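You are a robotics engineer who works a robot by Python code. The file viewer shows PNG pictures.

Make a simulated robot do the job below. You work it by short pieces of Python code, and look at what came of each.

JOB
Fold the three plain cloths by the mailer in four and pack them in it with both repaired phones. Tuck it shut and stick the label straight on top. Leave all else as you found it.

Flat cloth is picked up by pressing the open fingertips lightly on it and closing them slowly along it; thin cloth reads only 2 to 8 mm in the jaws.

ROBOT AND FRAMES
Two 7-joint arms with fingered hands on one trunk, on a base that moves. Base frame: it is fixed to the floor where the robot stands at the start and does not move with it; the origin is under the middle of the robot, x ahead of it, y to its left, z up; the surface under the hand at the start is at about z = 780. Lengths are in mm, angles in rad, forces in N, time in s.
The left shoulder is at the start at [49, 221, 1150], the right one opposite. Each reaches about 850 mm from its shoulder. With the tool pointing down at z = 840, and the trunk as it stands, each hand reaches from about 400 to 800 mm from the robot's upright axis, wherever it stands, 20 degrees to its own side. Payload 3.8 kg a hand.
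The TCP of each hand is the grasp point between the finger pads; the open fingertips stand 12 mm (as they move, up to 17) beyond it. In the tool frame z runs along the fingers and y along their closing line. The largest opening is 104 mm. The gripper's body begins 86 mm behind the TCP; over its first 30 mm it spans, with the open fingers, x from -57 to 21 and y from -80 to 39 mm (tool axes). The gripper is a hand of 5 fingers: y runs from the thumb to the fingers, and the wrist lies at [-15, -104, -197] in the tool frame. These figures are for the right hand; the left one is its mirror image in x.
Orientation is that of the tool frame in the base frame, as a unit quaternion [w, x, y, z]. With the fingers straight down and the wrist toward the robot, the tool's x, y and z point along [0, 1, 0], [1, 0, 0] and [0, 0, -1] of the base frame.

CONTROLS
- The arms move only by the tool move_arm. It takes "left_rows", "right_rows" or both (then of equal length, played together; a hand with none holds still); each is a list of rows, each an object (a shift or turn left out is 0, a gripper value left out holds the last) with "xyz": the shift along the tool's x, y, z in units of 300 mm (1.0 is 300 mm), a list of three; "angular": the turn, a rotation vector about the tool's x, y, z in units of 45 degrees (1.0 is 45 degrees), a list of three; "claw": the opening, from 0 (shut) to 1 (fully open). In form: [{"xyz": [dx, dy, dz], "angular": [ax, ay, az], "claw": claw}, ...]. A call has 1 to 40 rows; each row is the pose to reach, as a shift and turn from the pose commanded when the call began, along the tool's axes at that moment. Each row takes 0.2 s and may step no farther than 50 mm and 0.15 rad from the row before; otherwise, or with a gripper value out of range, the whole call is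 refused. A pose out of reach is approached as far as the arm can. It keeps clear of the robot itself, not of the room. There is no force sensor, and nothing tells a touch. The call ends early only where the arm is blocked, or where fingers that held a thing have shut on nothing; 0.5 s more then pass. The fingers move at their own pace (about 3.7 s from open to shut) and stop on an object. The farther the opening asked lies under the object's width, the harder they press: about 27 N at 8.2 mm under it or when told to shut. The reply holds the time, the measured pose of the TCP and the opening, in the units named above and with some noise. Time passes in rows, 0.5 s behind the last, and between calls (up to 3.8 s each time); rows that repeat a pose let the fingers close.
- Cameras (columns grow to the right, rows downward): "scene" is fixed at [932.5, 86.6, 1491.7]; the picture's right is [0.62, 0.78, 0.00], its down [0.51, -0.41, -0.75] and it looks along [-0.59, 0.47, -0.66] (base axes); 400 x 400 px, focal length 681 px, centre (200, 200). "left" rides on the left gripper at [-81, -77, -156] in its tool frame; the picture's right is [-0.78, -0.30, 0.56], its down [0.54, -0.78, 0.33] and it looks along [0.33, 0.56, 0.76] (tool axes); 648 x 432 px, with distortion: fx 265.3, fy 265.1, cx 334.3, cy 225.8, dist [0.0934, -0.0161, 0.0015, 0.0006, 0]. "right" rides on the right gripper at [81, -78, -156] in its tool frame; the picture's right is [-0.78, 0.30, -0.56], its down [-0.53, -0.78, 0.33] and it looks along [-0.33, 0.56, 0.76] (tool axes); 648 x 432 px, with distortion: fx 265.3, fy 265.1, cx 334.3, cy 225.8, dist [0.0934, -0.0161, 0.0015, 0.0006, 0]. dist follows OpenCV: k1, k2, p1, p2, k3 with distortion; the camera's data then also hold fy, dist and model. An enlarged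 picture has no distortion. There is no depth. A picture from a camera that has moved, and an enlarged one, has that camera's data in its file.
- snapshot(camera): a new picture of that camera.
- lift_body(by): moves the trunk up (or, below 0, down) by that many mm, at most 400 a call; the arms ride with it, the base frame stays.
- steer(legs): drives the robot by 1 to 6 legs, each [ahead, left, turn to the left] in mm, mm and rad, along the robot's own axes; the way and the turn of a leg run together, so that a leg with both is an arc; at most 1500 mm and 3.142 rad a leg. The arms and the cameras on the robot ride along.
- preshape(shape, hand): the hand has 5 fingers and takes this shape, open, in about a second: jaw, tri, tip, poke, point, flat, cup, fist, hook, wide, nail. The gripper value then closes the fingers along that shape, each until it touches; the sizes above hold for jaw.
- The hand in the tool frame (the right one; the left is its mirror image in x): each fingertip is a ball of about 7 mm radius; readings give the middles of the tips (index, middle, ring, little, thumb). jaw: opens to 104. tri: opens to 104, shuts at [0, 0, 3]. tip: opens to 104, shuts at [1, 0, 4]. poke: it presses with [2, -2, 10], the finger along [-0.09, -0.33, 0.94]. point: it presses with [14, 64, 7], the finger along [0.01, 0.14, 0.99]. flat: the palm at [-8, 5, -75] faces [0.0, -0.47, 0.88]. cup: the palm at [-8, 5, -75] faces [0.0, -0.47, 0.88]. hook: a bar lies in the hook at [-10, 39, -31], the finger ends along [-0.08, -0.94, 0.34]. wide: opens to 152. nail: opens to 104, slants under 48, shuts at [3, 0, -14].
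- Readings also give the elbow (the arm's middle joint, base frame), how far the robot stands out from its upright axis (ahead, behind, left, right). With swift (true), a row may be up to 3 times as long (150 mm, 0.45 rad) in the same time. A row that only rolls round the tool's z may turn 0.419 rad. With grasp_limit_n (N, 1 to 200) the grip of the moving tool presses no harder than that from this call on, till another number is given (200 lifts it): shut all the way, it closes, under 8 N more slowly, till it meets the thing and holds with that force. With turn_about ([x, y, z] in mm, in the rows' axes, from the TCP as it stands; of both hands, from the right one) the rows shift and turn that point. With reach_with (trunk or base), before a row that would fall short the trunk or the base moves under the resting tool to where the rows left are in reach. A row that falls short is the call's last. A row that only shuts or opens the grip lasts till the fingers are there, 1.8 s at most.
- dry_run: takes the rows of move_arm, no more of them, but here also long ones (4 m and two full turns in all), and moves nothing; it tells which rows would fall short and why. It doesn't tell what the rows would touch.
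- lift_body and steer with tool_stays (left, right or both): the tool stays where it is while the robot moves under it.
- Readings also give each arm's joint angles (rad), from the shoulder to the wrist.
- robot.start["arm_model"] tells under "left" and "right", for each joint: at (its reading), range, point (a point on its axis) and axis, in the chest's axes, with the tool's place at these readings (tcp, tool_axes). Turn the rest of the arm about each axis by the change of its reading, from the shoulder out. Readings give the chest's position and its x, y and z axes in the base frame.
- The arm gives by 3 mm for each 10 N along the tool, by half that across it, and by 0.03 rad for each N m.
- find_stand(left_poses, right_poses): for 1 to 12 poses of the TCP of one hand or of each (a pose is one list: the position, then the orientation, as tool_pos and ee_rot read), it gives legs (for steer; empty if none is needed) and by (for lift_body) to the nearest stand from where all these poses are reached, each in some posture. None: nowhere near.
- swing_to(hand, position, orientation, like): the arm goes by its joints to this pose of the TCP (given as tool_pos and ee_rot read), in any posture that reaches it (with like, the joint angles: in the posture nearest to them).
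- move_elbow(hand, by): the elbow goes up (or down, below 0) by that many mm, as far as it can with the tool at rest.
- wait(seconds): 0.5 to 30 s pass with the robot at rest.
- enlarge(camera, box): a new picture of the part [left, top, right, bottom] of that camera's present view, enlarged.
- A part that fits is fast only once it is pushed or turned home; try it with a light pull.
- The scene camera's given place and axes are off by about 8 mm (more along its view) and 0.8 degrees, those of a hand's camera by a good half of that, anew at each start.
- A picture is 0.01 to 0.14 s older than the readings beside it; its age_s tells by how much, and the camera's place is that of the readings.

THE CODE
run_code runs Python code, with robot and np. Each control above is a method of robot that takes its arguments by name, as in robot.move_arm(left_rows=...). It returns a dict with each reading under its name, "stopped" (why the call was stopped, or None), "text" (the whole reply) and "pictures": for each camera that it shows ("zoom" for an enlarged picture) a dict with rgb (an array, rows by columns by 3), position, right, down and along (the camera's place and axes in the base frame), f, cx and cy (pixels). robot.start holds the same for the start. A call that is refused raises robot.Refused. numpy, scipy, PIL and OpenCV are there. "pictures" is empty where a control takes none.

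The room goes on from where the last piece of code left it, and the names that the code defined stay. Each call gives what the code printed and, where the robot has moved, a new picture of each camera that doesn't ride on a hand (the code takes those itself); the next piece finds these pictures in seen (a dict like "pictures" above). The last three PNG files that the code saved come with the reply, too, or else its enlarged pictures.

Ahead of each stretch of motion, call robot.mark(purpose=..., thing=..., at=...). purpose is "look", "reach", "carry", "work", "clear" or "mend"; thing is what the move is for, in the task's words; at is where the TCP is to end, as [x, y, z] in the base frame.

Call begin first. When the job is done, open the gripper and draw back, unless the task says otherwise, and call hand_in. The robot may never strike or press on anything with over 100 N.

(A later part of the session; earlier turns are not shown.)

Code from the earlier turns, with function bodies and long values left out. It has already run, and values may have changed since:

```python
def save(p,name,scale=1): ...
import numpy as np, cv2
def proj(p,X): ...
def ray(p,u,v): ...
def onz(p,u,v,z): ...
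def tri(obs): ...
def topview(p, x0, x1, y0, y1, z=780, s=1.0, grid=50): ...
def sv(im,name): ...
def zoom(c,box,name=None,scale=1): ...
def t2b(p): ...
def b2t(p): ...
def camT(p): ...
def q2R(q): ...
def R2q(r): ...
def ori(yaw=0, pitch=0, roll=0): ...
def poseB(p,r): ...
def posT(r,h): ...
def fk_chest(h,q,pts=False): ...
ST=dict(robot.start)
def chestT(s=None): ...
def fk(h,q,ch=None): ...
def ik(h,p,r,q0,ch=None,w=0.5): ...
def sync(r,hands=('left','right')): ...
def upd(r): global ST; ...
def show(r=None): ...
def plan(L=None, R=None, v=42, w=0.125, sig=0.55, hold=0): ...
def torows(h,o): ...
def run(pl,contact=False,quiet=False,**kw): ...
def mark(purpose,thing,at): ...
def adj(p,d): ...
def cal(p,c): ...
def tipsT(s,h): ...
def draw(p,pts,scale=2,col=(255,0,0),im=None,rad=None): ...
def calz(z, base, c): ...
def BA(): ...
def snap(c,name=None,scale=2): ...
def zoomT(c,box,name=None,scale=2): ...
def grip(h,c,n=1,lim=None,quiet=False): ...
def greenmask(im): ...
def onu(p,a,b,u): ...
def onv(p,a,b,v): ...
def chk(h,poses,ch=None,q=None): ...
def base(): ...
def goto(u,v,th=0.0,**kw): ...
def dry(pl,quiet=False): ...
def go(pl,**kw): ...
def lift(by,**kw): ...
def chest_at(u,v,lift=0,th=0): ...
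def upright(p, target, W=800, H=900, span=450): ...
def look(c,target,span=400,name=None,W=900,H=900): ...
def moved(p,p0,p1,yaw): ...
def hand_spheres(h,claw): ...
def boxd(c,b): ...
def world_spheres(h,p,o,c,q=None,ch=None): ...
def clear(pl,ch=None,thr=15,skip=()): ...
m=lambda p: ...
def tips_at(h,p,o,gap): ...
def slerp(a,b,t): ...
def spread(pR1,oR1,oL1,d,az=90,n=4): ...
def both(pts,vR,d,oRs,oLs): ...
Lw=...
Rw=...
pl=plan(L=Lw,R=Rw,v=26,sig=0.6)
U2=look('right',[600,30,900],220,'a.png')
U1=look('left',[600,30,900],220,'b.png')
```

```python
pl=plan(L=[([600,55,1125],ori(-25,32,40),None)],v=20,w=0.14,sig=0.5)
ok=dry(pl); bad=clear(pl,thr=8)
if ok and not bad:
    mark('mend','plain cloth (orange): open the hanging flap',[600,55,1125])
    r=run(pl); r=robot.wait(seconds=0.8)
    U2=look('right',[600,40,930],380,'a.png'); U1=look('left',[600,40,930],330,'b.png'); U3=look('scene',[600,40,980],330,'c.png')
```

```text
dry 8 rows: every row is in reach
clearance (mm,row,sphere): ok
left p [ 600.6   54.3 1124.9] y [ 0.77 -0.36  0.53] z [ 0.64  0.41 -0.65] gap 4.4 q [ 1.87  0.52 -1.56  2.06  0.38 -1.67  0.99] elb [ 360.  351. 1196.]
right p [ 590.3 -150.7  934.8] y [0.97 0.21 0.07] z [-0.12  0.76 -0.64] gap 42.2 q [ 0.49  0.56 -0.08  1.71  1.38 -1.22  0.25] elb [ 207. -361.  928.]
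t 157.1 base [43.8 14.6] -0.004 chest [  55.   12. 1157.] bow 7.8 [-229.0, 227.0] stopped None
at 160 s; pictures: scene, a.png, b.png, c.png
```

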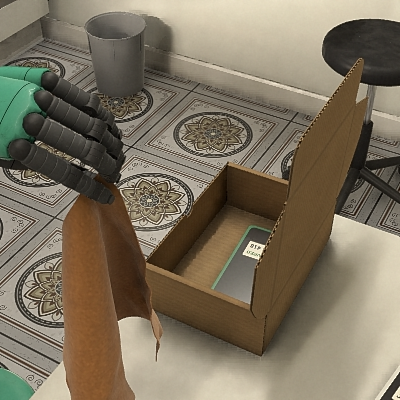

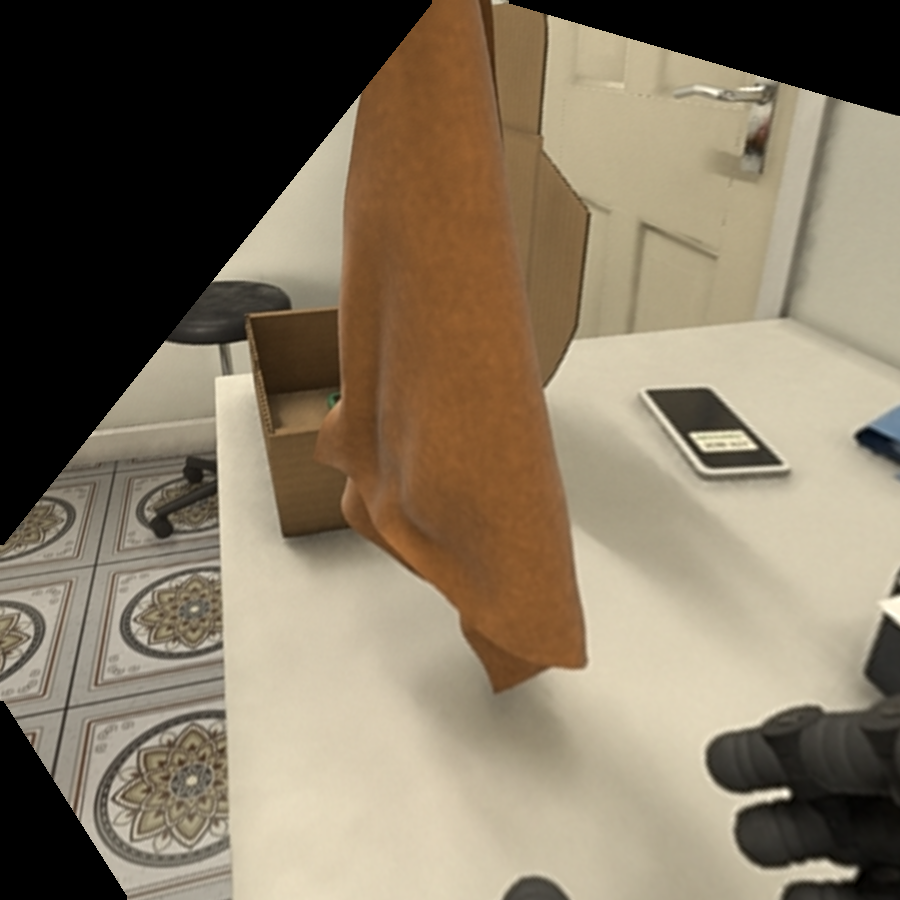

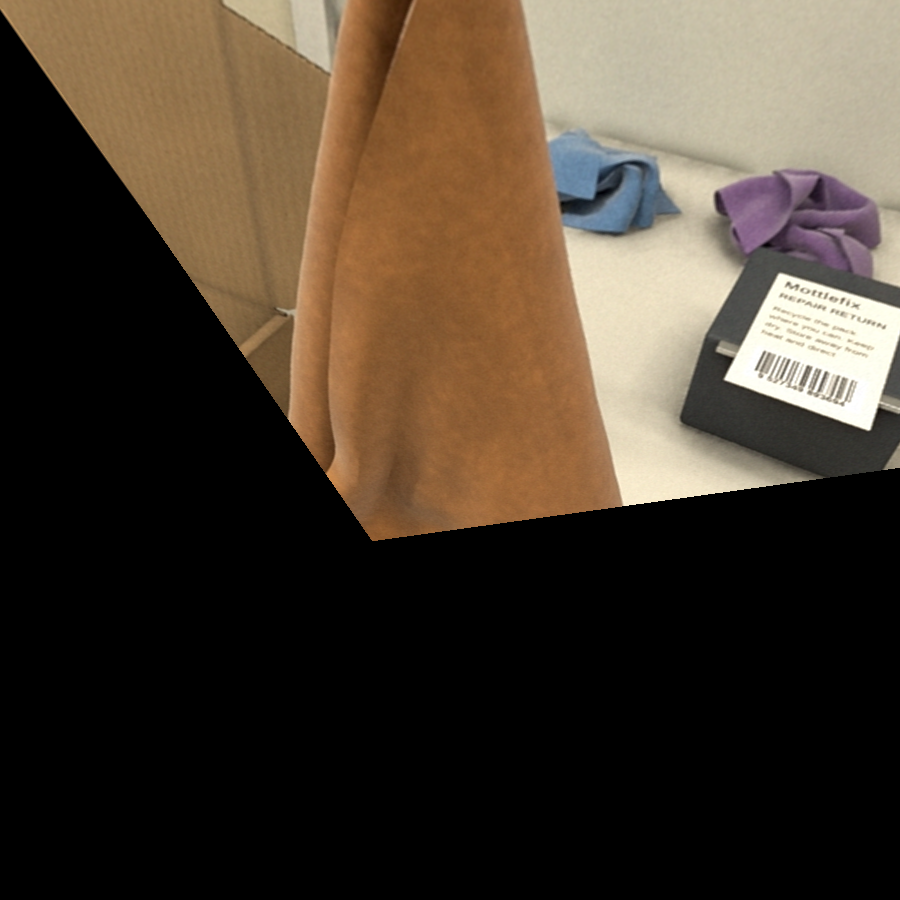

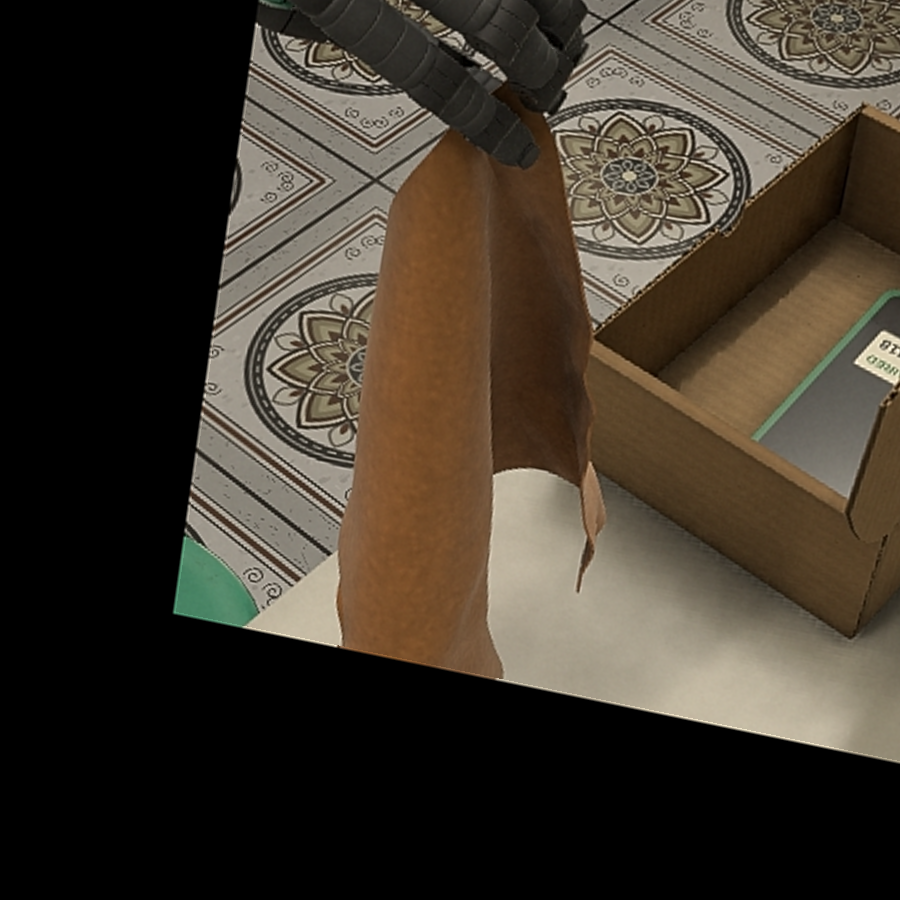

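```python
pl=plan(L=[([620,55,1125],ori(40,20,18),None)],R=[([525,-75,950],ori(-30,0,68),0.4)],v=20,w=0.12,sig=0.7)
ok=dry(pl); bad=clear(pl,thr=8)
if ok and not bad:
    mark('reach','plain cloth (orange): second corner',[525,-75,950])
    r=run(pl); r=robot.wait(seconds=0.5)
    U2=look('right',[590,30,920],260,'a.png'); U1=look('left',[590,30,920],260,'b.png'); U3=look('scene',[600,40,980],330,'c.png')
```

```text
dry 11 rows: every row is in reach
clearance (mm,row,sphere): ok
left p [ 620.4   54.8 1125.4] y [0.72 0.6  0.35] z [ 0.05  0.45 -0.89] gap 4.1 q [ 2.14 -0.01 -1.8   1.18  1.11 -2.02  1.56] elb [ 362.  200. 1268.]
right p [525.1 -75.2 950.5] y [ 0.86 -0.5  -0.  ] z [ 0.47  0.8  -0.37] gap 41.1 q [-0.1   0.18 -0.14  2.39  0.29 -0.86  1.22] elb [  53. -258.  864.]
t 164.1 base [43.8 14.6] -0.004 chest [  55.   12. 1156.] bow 7.9 [-229.0, 227.0] stopped None
at 167 s; pictures: scene, a.png, b.png, c.png
```

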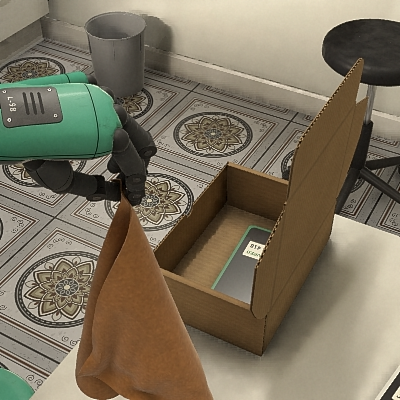

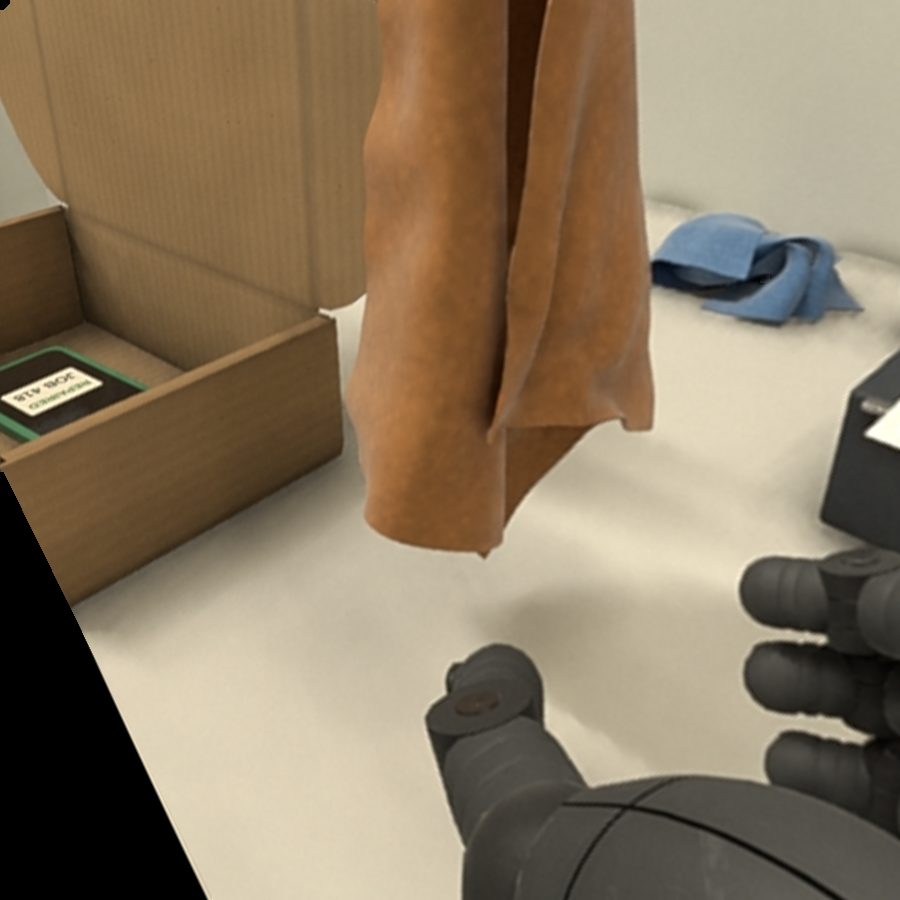

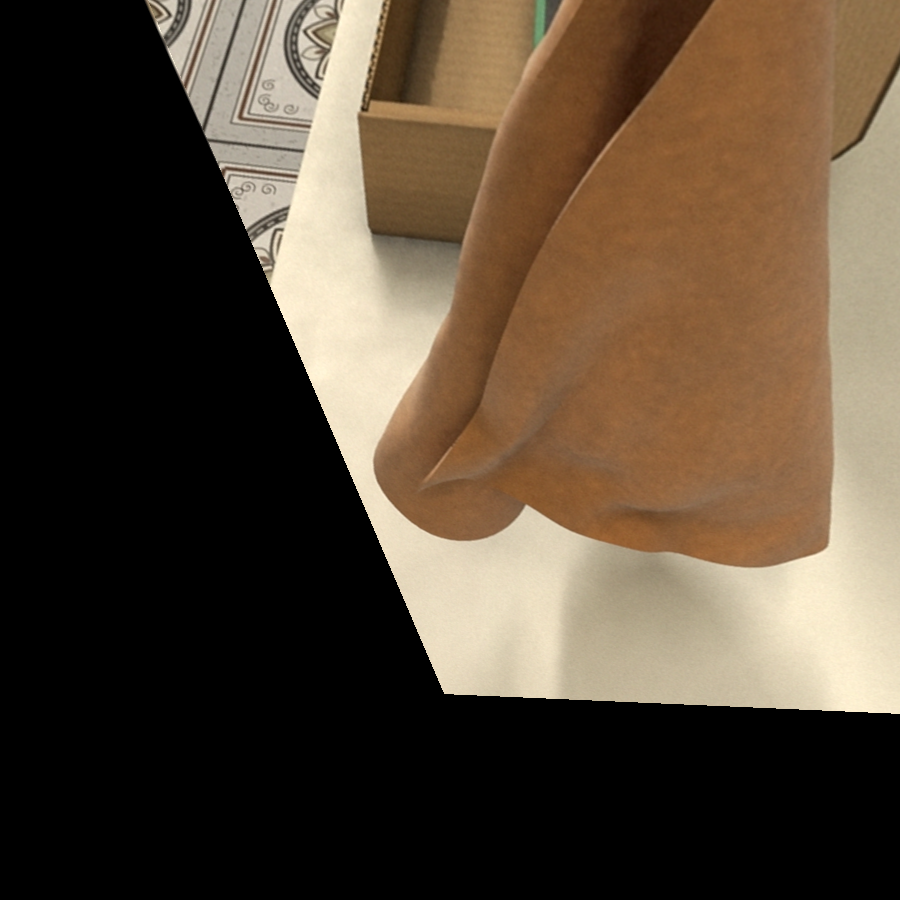

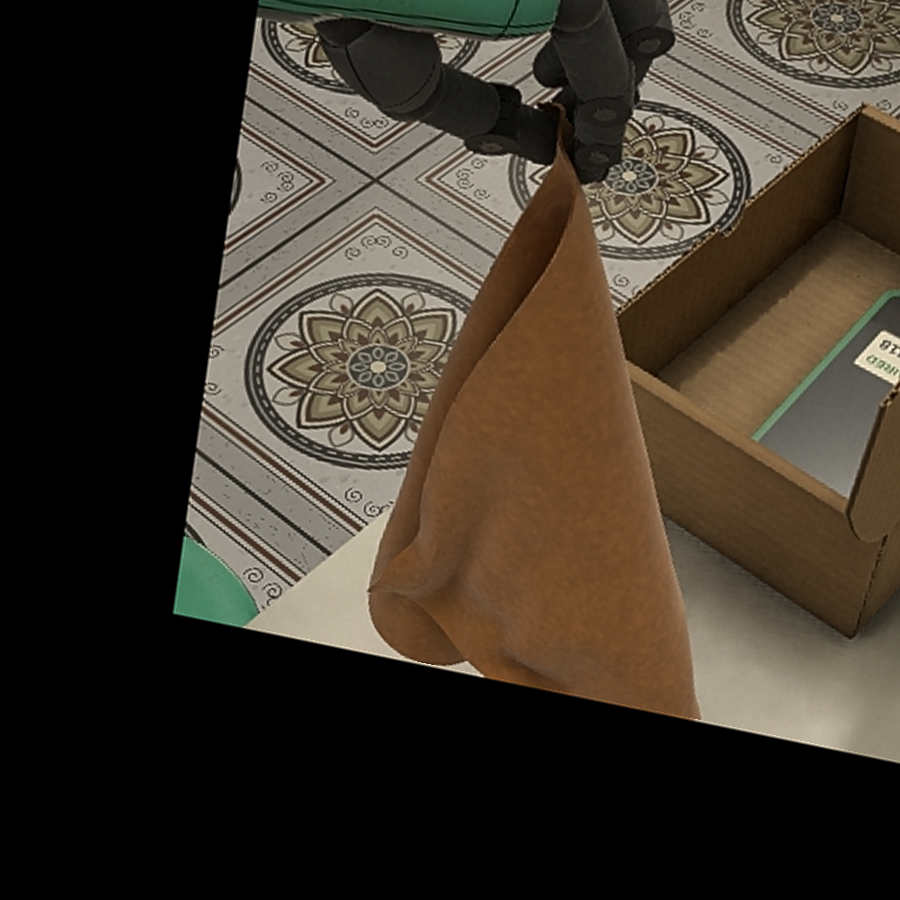

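```python
U2=look('right',[590,30,920],260); U1=look('left',[590,30,920],260); U3=look('scene',[600,40,980],330)
print('A',tri([(U2,488,440),(U1,420,490),(U3,369,592)]),tri([(U2,488,440),(U1,420,490)]),tri([(U2,488,440),(U3,369,592)]))
print('edge pt',tri([(U2,500,385),(U1,480,405),(U3,418,542)]))
print('hem pt',tri([(U2,507,428),(U1,495,482),(U3,415,598)]))
print('Cfold',tri([(U2,450,548),(U1,420,530),(U3,400,655)]))
U2z=look('right',[575,15,930],90,'a.png'); U1z=look('left',[575,15,930],120,'b.png')
print(U2['position'])
```

```text
A (array([587.82,   9.59, 927.38]), array([5.85, 4.64, 9.51])) (array([584.34,  10.44, 933.84]), array([0.72, 0.72])) (array([590.34,   8.65, 926.52]), array([7.48, 7.48]))
edge pt (array([599.49,  24.89, 942.52]), array([4.72, 7.39, 2.75]))
hem pt (array([604.75,  17.97, 922.9 ]), array([3.28, 2.06, 5.32]))
Cfold (array([588.97,  21.42, 878.64]), array([10.07,  7.4 , 12.74]))
[ 407.32 -134.09 1077.92]
at 169 s; pictures: a.png, b.png
```

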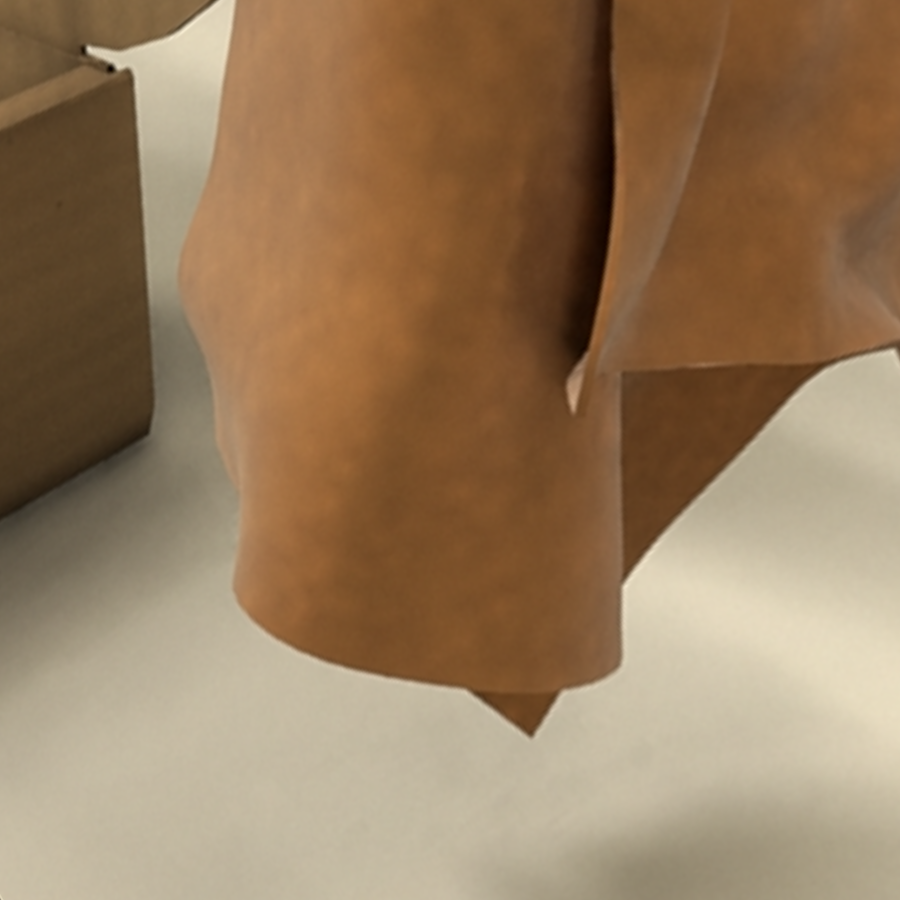

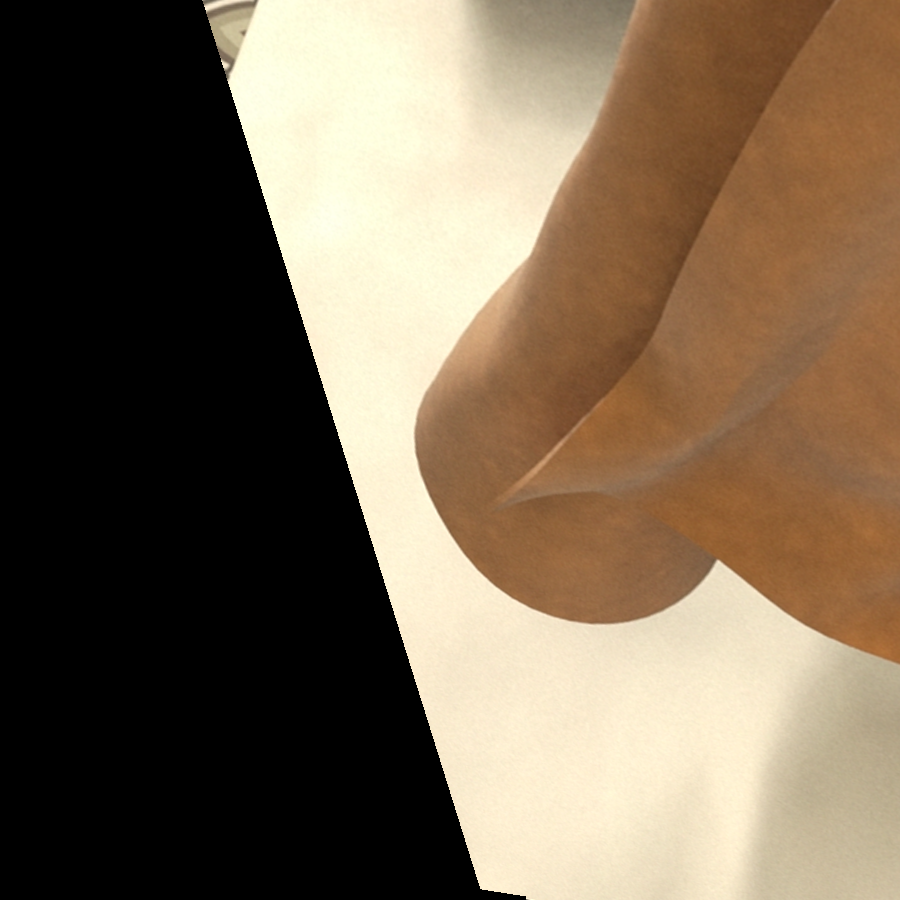

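```python
oR=ori(-40,0,74); G=np.array([590,14,935.]); pre=G-28*oR.as_matrix()[:,2]
pl=plan(R=[(pre,oR,0.25)],v=18,sig=0.7)
ok=dry(pl); bad=clear(pl,thr=8)
if ok and not bad:
    mark('reach','plain cloth (orange): second corner',pre)
    r=run(pl)
    U2b=look('right',G,110); U1b=look('left',G,130)
    im=draw(U2b,tips_at('right',G,oR,26),1,(0,0,255),rad=7); im=draw(U2b,tips_at('right',G,oR,0),1,(255,0,0),im,rad=7); sv(im,'a.png')
    im=draw(U1b,tips_at('right',G,oR,26),1,(0,0,255),rad=7); im=draw(U1b,tips_at('right',G,oR,0),1,(255,0,0),im,rad=7);im=draw(U1b,tipsT(ST,'right'),1,(0,255,0),im,rad=7); sv(im,'b.png')
```

```text
dry 7 rows: every row is in reach
clearance (mm,row,sphere): ok
left p [ 620.5   54.9 1125.2] y [0.72 0.6  0.35] z [ 0.05  0.45 -0.89] gap 4.1 q [ 2.14 -0.01 -1.8   1.18  1.11 -2.02  1.57] elb [ 362.  200. 1268.]
right p [573.5  -6.4 942.7] y [ 0.77 -0.64 -0.  ] z [ 0.61  0.74 -0.28] gap 24.8 q [ 0.04  0.06 -0.42  2.16 -0.3  -0.74  1.69] elb [  92. -215.  858.]
t 170.6 base [43.8 14.6] -0.004 chest [  55.   12. 1157.] bow 7.8 [-229.0, 227.0] stopped None
at 171 s; pictures: scene, a.png, b.png
```

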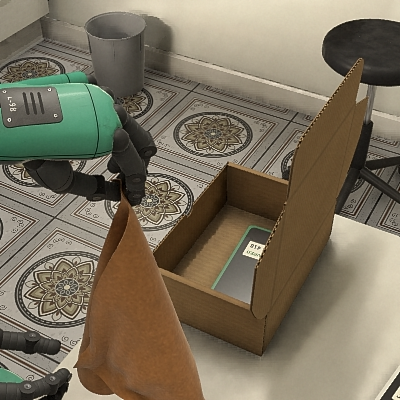

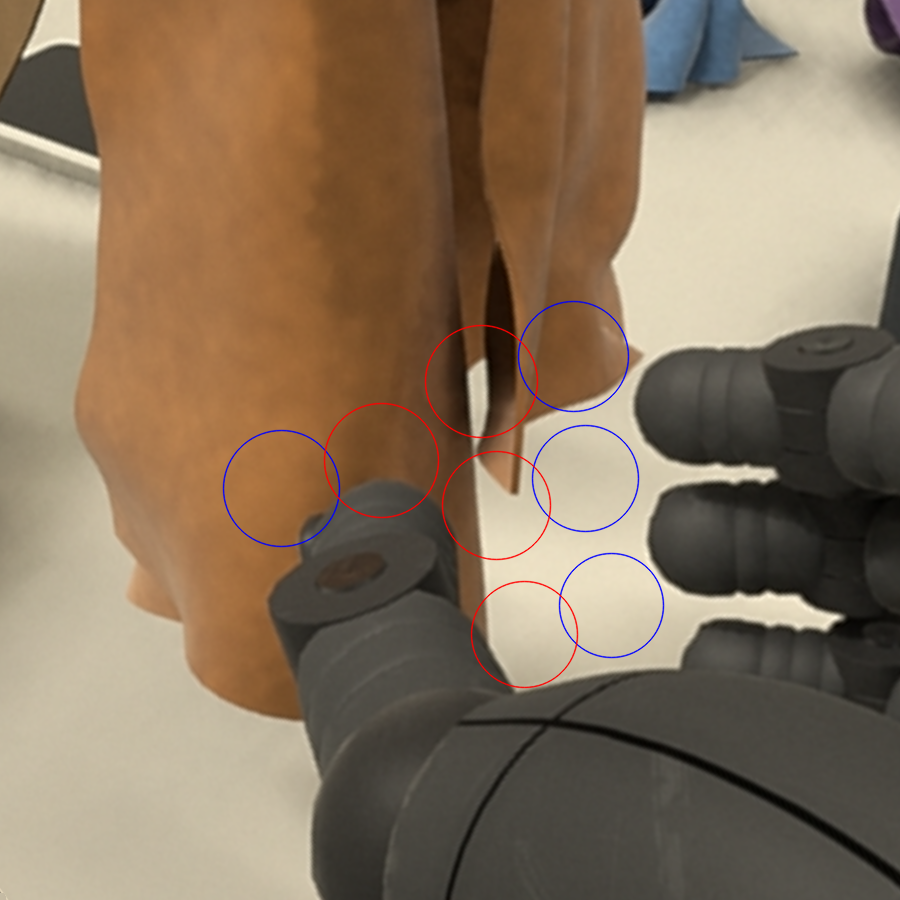

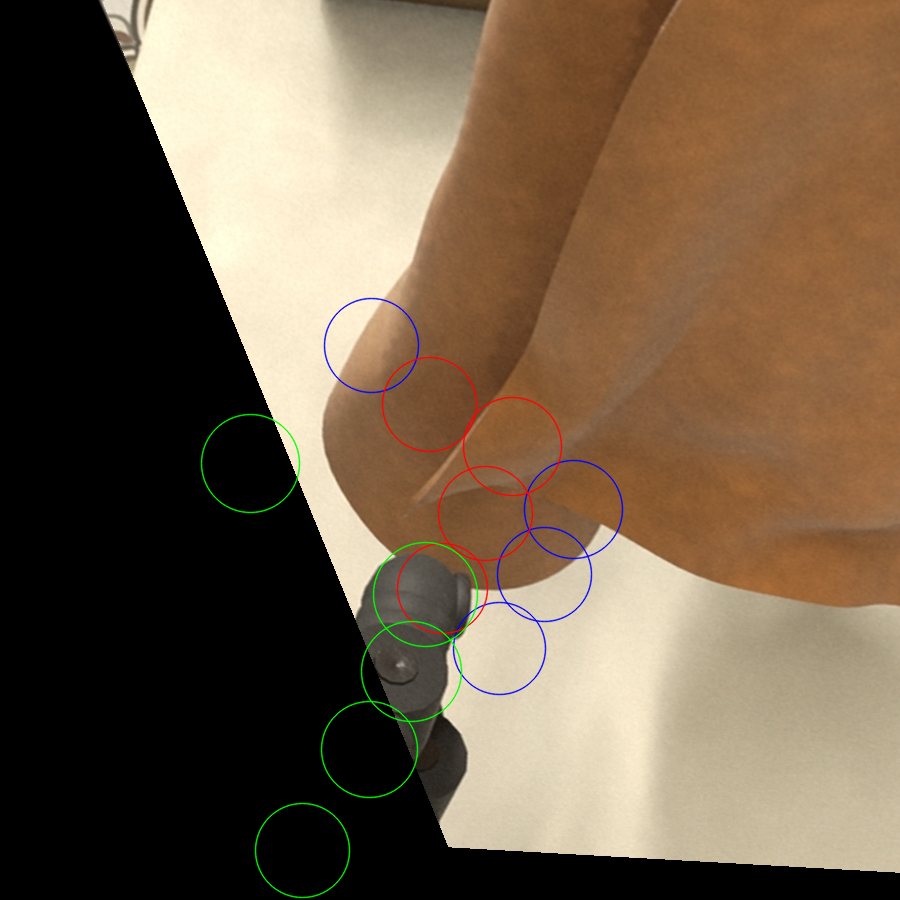

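```python
At=tri([(U2b,514,492),(U1b,415,512)]); Ed=tri([(U2b,497,245),(U1b,540,345)]); print(At,Ed, tri([(U2b,514,492),(U2z,575,415)]))
print(oR.inv().apply(At[0]-G),oR.inv().apply(Ed[0]-G))
d=oR.inv().apply(At[0]-G); G2=G+oR.apply([d[0]+5,d[1],d[2]+9]); print(G2)
r=run(plan(R=[(G2,oR,0.24,3)],v=12,sig=0.5))
U2b=look('right',G,110,'a.png'); U1b=look('left',G,130,'b.png')
```

```text
(array([586.51,   3.99, 934.16]), array([0.09, 0.09])) (array([601.67,  16.03, 959.24]), array([3.25, 3.25])) (array([578.4 ,   1.23, 939.58]), array([1.14, 1.14]))
[-3.54  3.76 -9.3 ] [25.79  7.63  2.03]
[592.95  11.67 936.48]
left p [ 620.4   55.  1125.2] y [0.72 0.6  0.35] z [ 0.05  0.45 -0.89] gap 4.1 q [ 2.14 -0.01 -1.8   1.18  1.11 -2.02  1.57] elb [ 362.  201. 1269.]
right p [592.6  12.5 937.1] y [ 0.76 -0.65 -0.  ] z [ 0.62  0.73 -0.28] gap 25.2 q [ 0.17  0.13 -0.52  2.06 -0.39 -0.77  1.89] elb [ 127. -232.  861.]
t 172.5 base [43.8 14.6] -0.004 chest [  55.   12. 1157.] bow 7.8 [-229.0, 227.0] stopped None
at 173 s; pictures: scene, a.png, b.png
```

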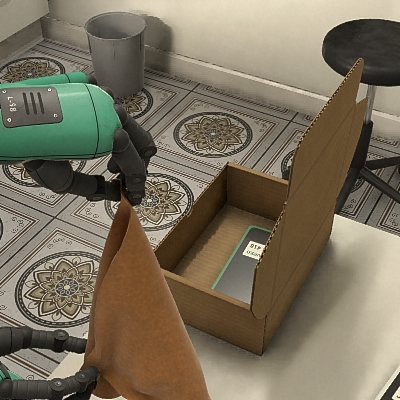

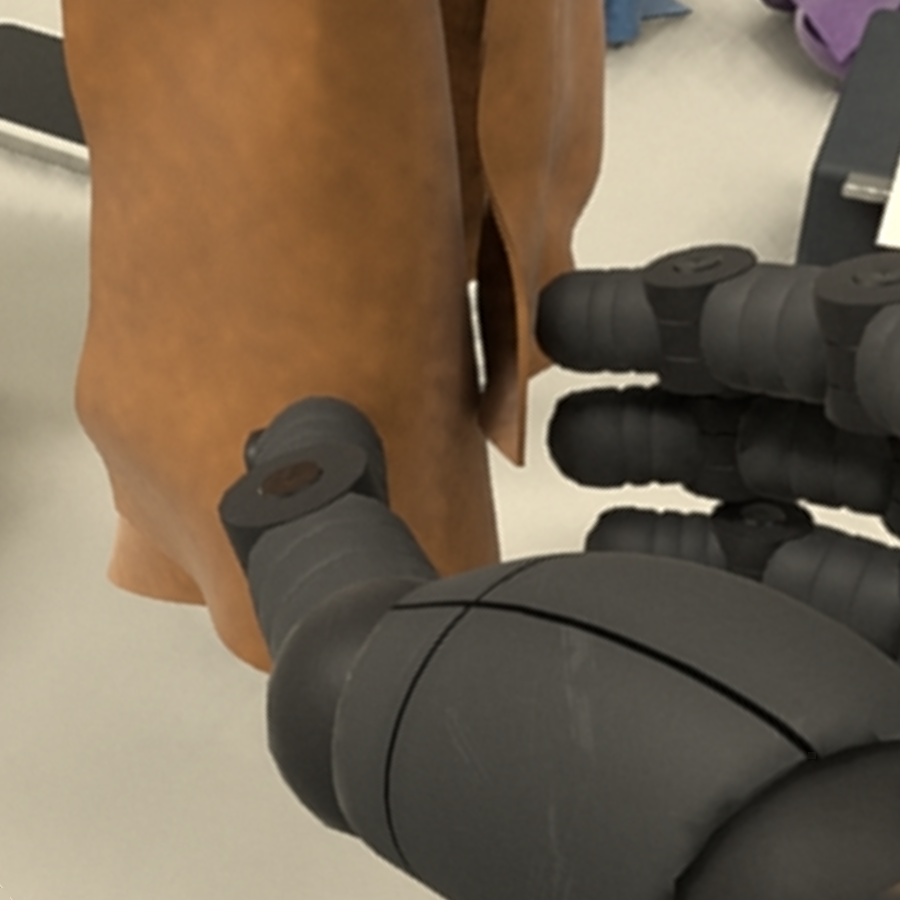

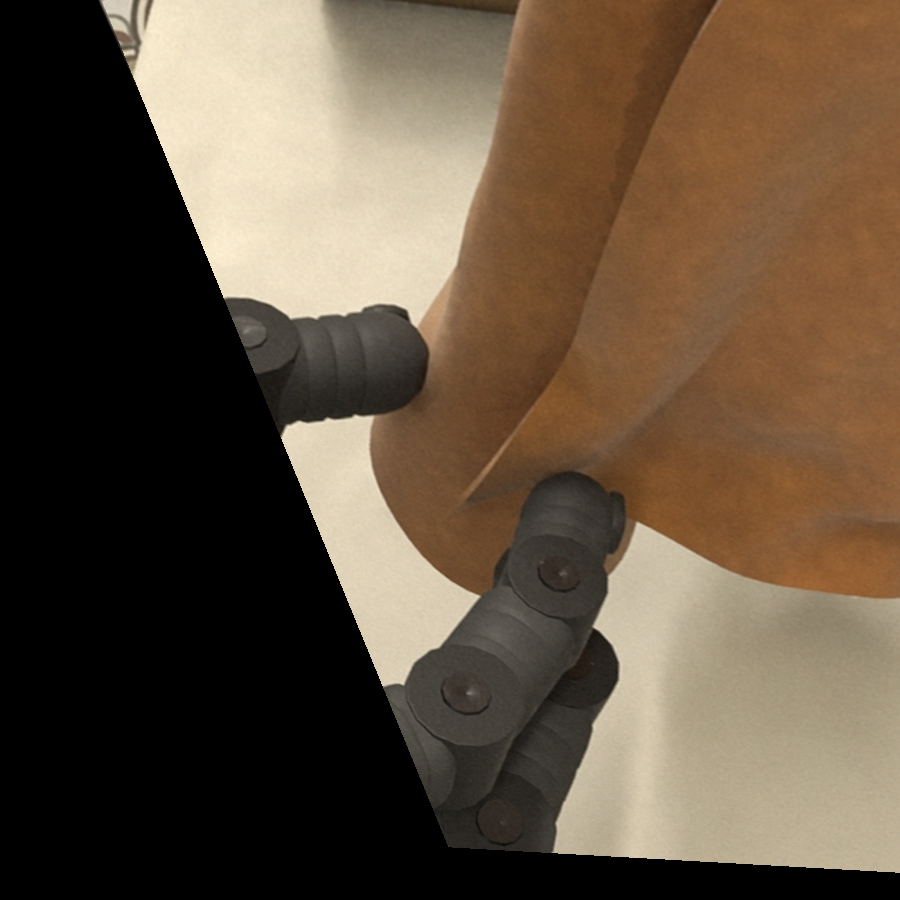

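```python
r=run(plan(R=[(G2+oR.apply([0,4,2]),oR,0.0,4),(None,None,0.0,1)],sig=0.3)); print(r['right_fingertips'])
U2b=look('right',G,110,'a.png'); U1b=look('left',G,130,'b.png')
```

```text
left p [ 620.5   55.  1125.2] y [0.72 0.6  0.35] z [ 0.05  0.45 -0.89] gap 4.1 q [ 2.14 -0.01 -1.8   1.18  1.11 -2.02  1.57] elb [ 362.  200. 1268.]
right p [597.4   9.9 935.3] y [ 0.76 -0.64  0.  ] z [ 0.62  0.74 -0.27] gap 5.9 q [ 0.22  0.21 -0.56  2.05 -0.41 -0.78  2.  ] elb [ 141. -253.  866.]
t 175.1 base [43.8 14.6] -0.004 chest [  55.   12. 1157.] bow 7.8 [-229.0, 227.0] stopped None
[[5.9, 9.5, 3.4], [-11.6, 5.6, 2.0], [-28.4, 6.0, -0.1], [-42.9, 8.2, -12.1], [1.3, -1.1, -1.2]]
at 176 s; pictures: scene, a.png, b.png
```

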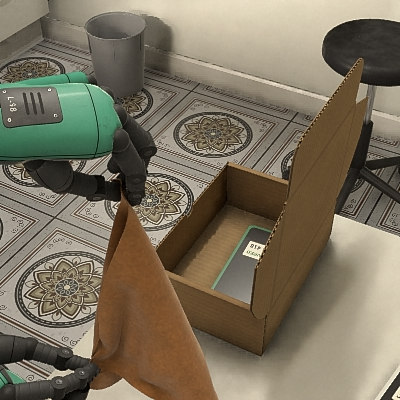

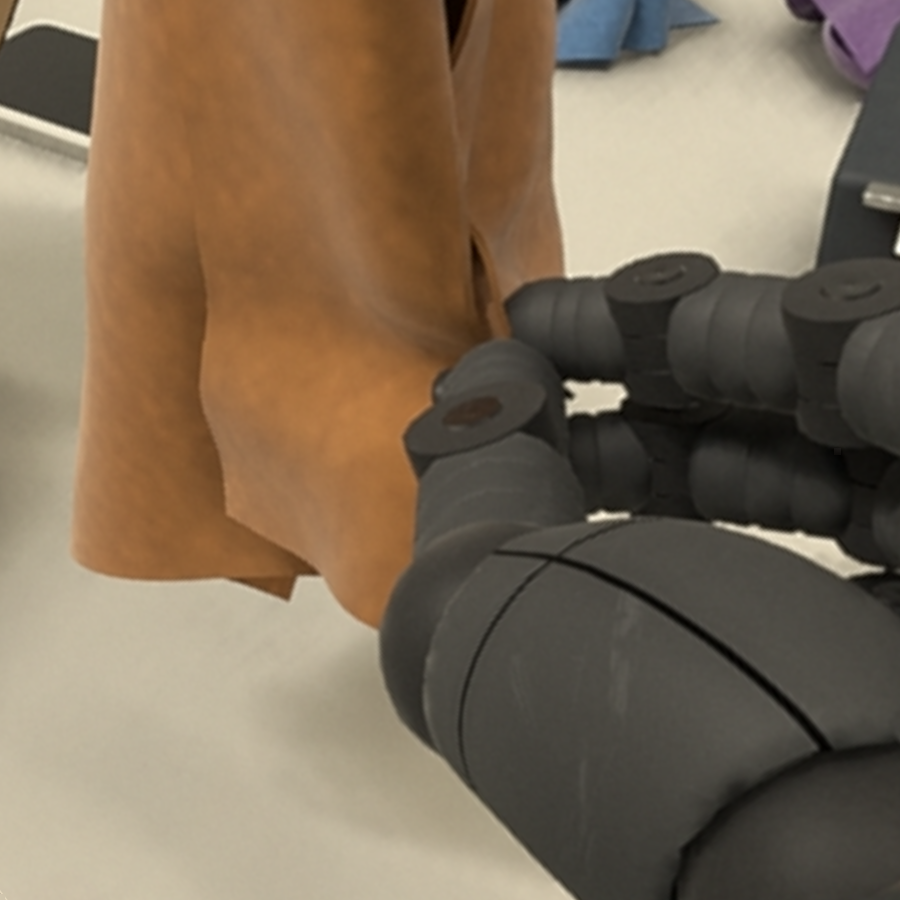

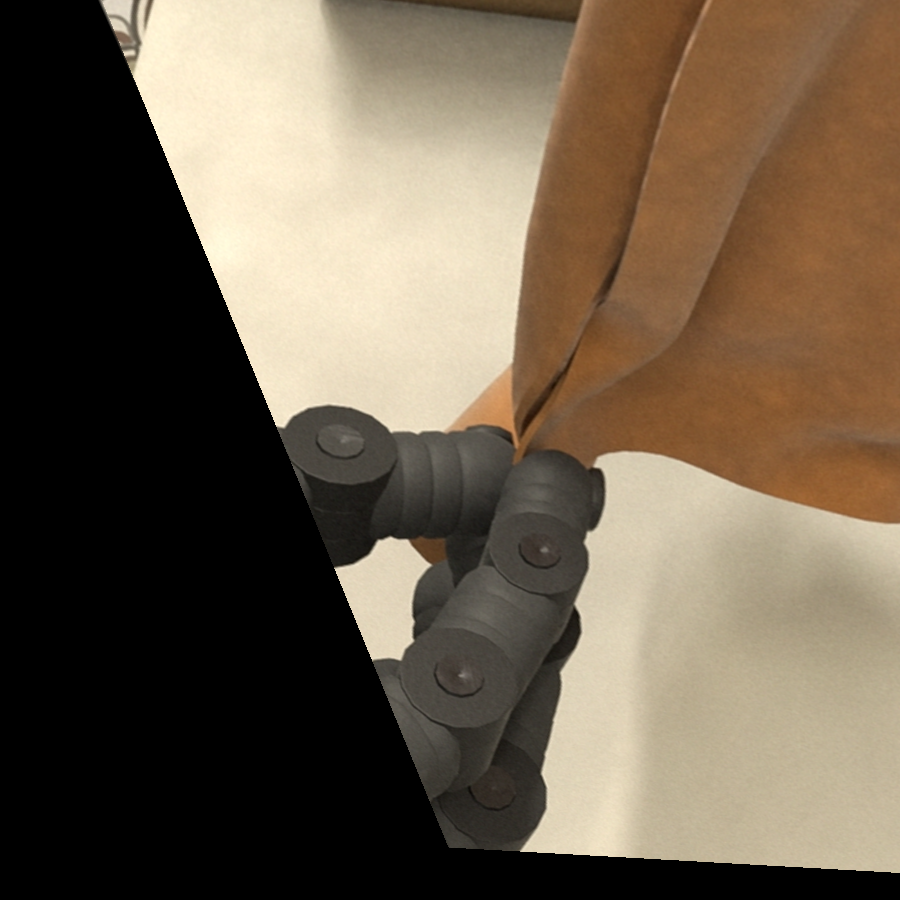

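```python
mark('work','plain cloth (orange): spread',[590,-40,955])
r=go(plan(R=[([590,-40,955],ori(-28,0,66),None)],L=[([620,58,1120],ori(28,20,14),None)],v=14,sig=0.6)); print(r['right_fingertips'])
U2b=look('right',[600,0,950],200,'a.png'); U1b=look('left',[600,0,950],220,'b.png'); U3=look('scene',[600,20,980],330,'c.png')
```

```text
left p [ 620.4   58.1 1119.6] y [0.83 0.44 0.34] z [ 0.18  0.37 -0.91] gap 4.1 q [ 2.22  0.16 -1.83  1.48  1.13 -1.82  1.59] elb [ 354.  251. 1288.]
right p [589.8 -39.7 955.4] y [ 0.88 -0.47  0.  ] z [ 0.43  0.8  -0.41] gap 4.1 q [ 0.36  0.57 -0.5   2.16  0.18 -0.83  1.78] elb [ 174. -355.  910.]
t 178.0 base [43.8 14.6] -0.004 chest [  55.   12. 1157.] bow 7.8 [-229.0, 227.0] stopped None
[[5.4, 8.3, 3.4], [-11.2, 4.1, 1.8], [-27.3, 3.8, 0.4], [-42.6, 4.3, -12.4], [0.4, 0.2, -0.2]]
at 179 s; pictures: scene, a.png, b.png, c.png
```

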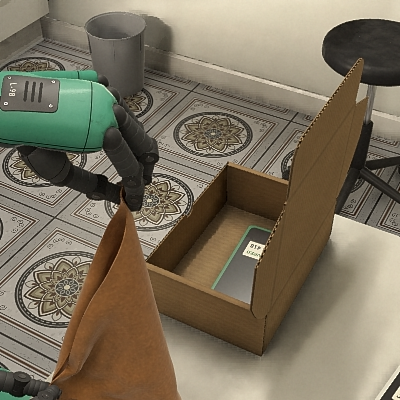

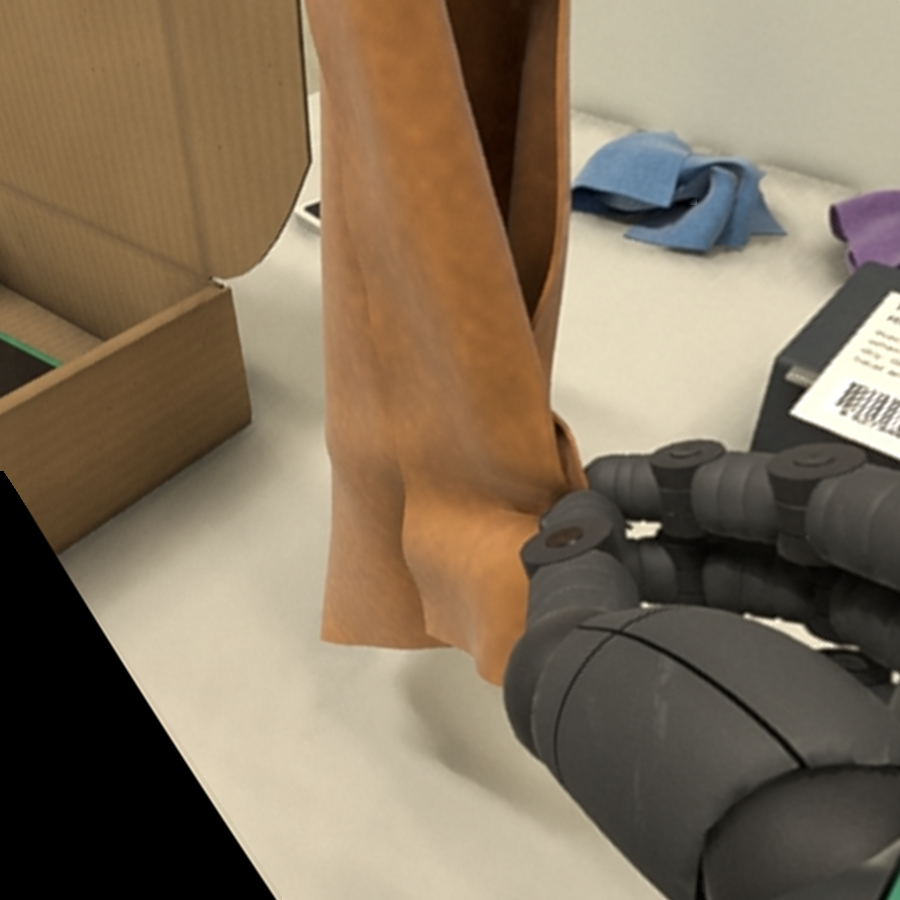

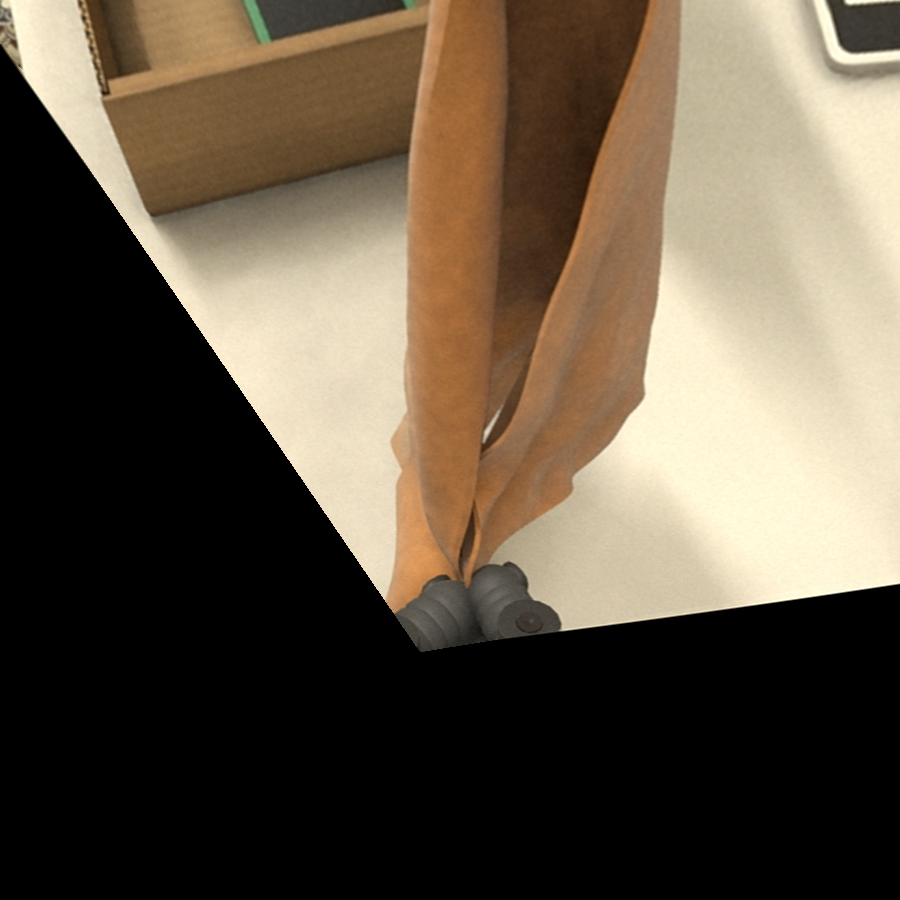

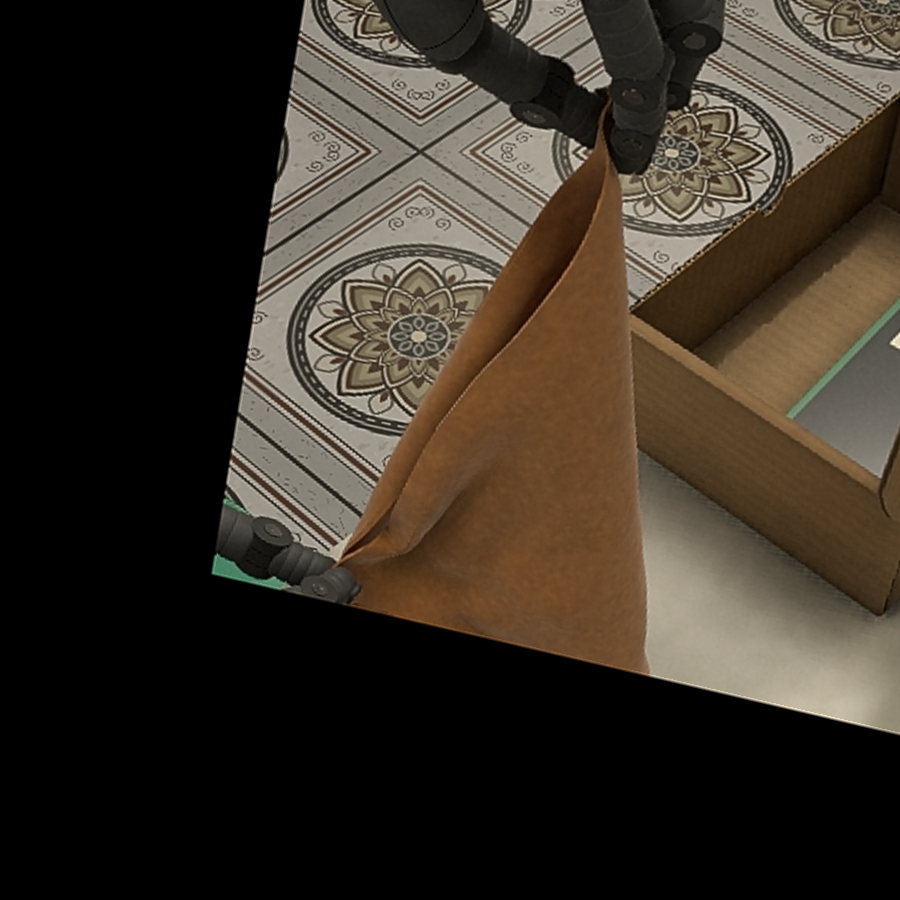

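```python
mark('mend','plain cloth (orange): free the nipped fold',[590,-72,958])
r=go(plan(R=[([590,-72,958],ori(-12,0,62),None)],L=[([620,60,1116],ori(18,18,10),None)],v=10,sig=0.6)); print(r['right_fingertips'],np.linalg.norm(posT(r,'left')[0]-posT(r,'right')[0]))
U2b=look('right',[600,-10,950],220,'a.png'); U1b=look('left',[600,-10,950],240,'b.png')
```

```text
left p [ 619.7   60.  1115.4] y [0.9  0.3  0.31] z [ 0.23  0.26 -0.94] gap 4.1 q [ 2.22  0.32 -1.8   1.65  1.09 -1.67  1.54] elb [ 349.  296. 1285.]
right p [590.  -72.2 958. ] y [ 0.98 -0.21 -0.  ] z [ 0.18  0.86 -0.47] gap 4.1 q [ 0.57  0.91 -0.6   2.04  0.86 -0.59  1.42] elb [ 196. -430.  987.]
t 180.3 base [43.8 14.6] -0.004 chest [  55.   12. 1157.] bow 7.8 [-229.0, 227.0] stopped None
[[5.4, 8.3, 3.4], [-11.2, 4.1, 1.8], [-27.3, 3.8, 0.4], [-42.6, 4.3, -12.4], [-0.5, 0.4, -0.3]] 207.7053923228765
at 181 s; pictures: scene, a.png, b.png
```

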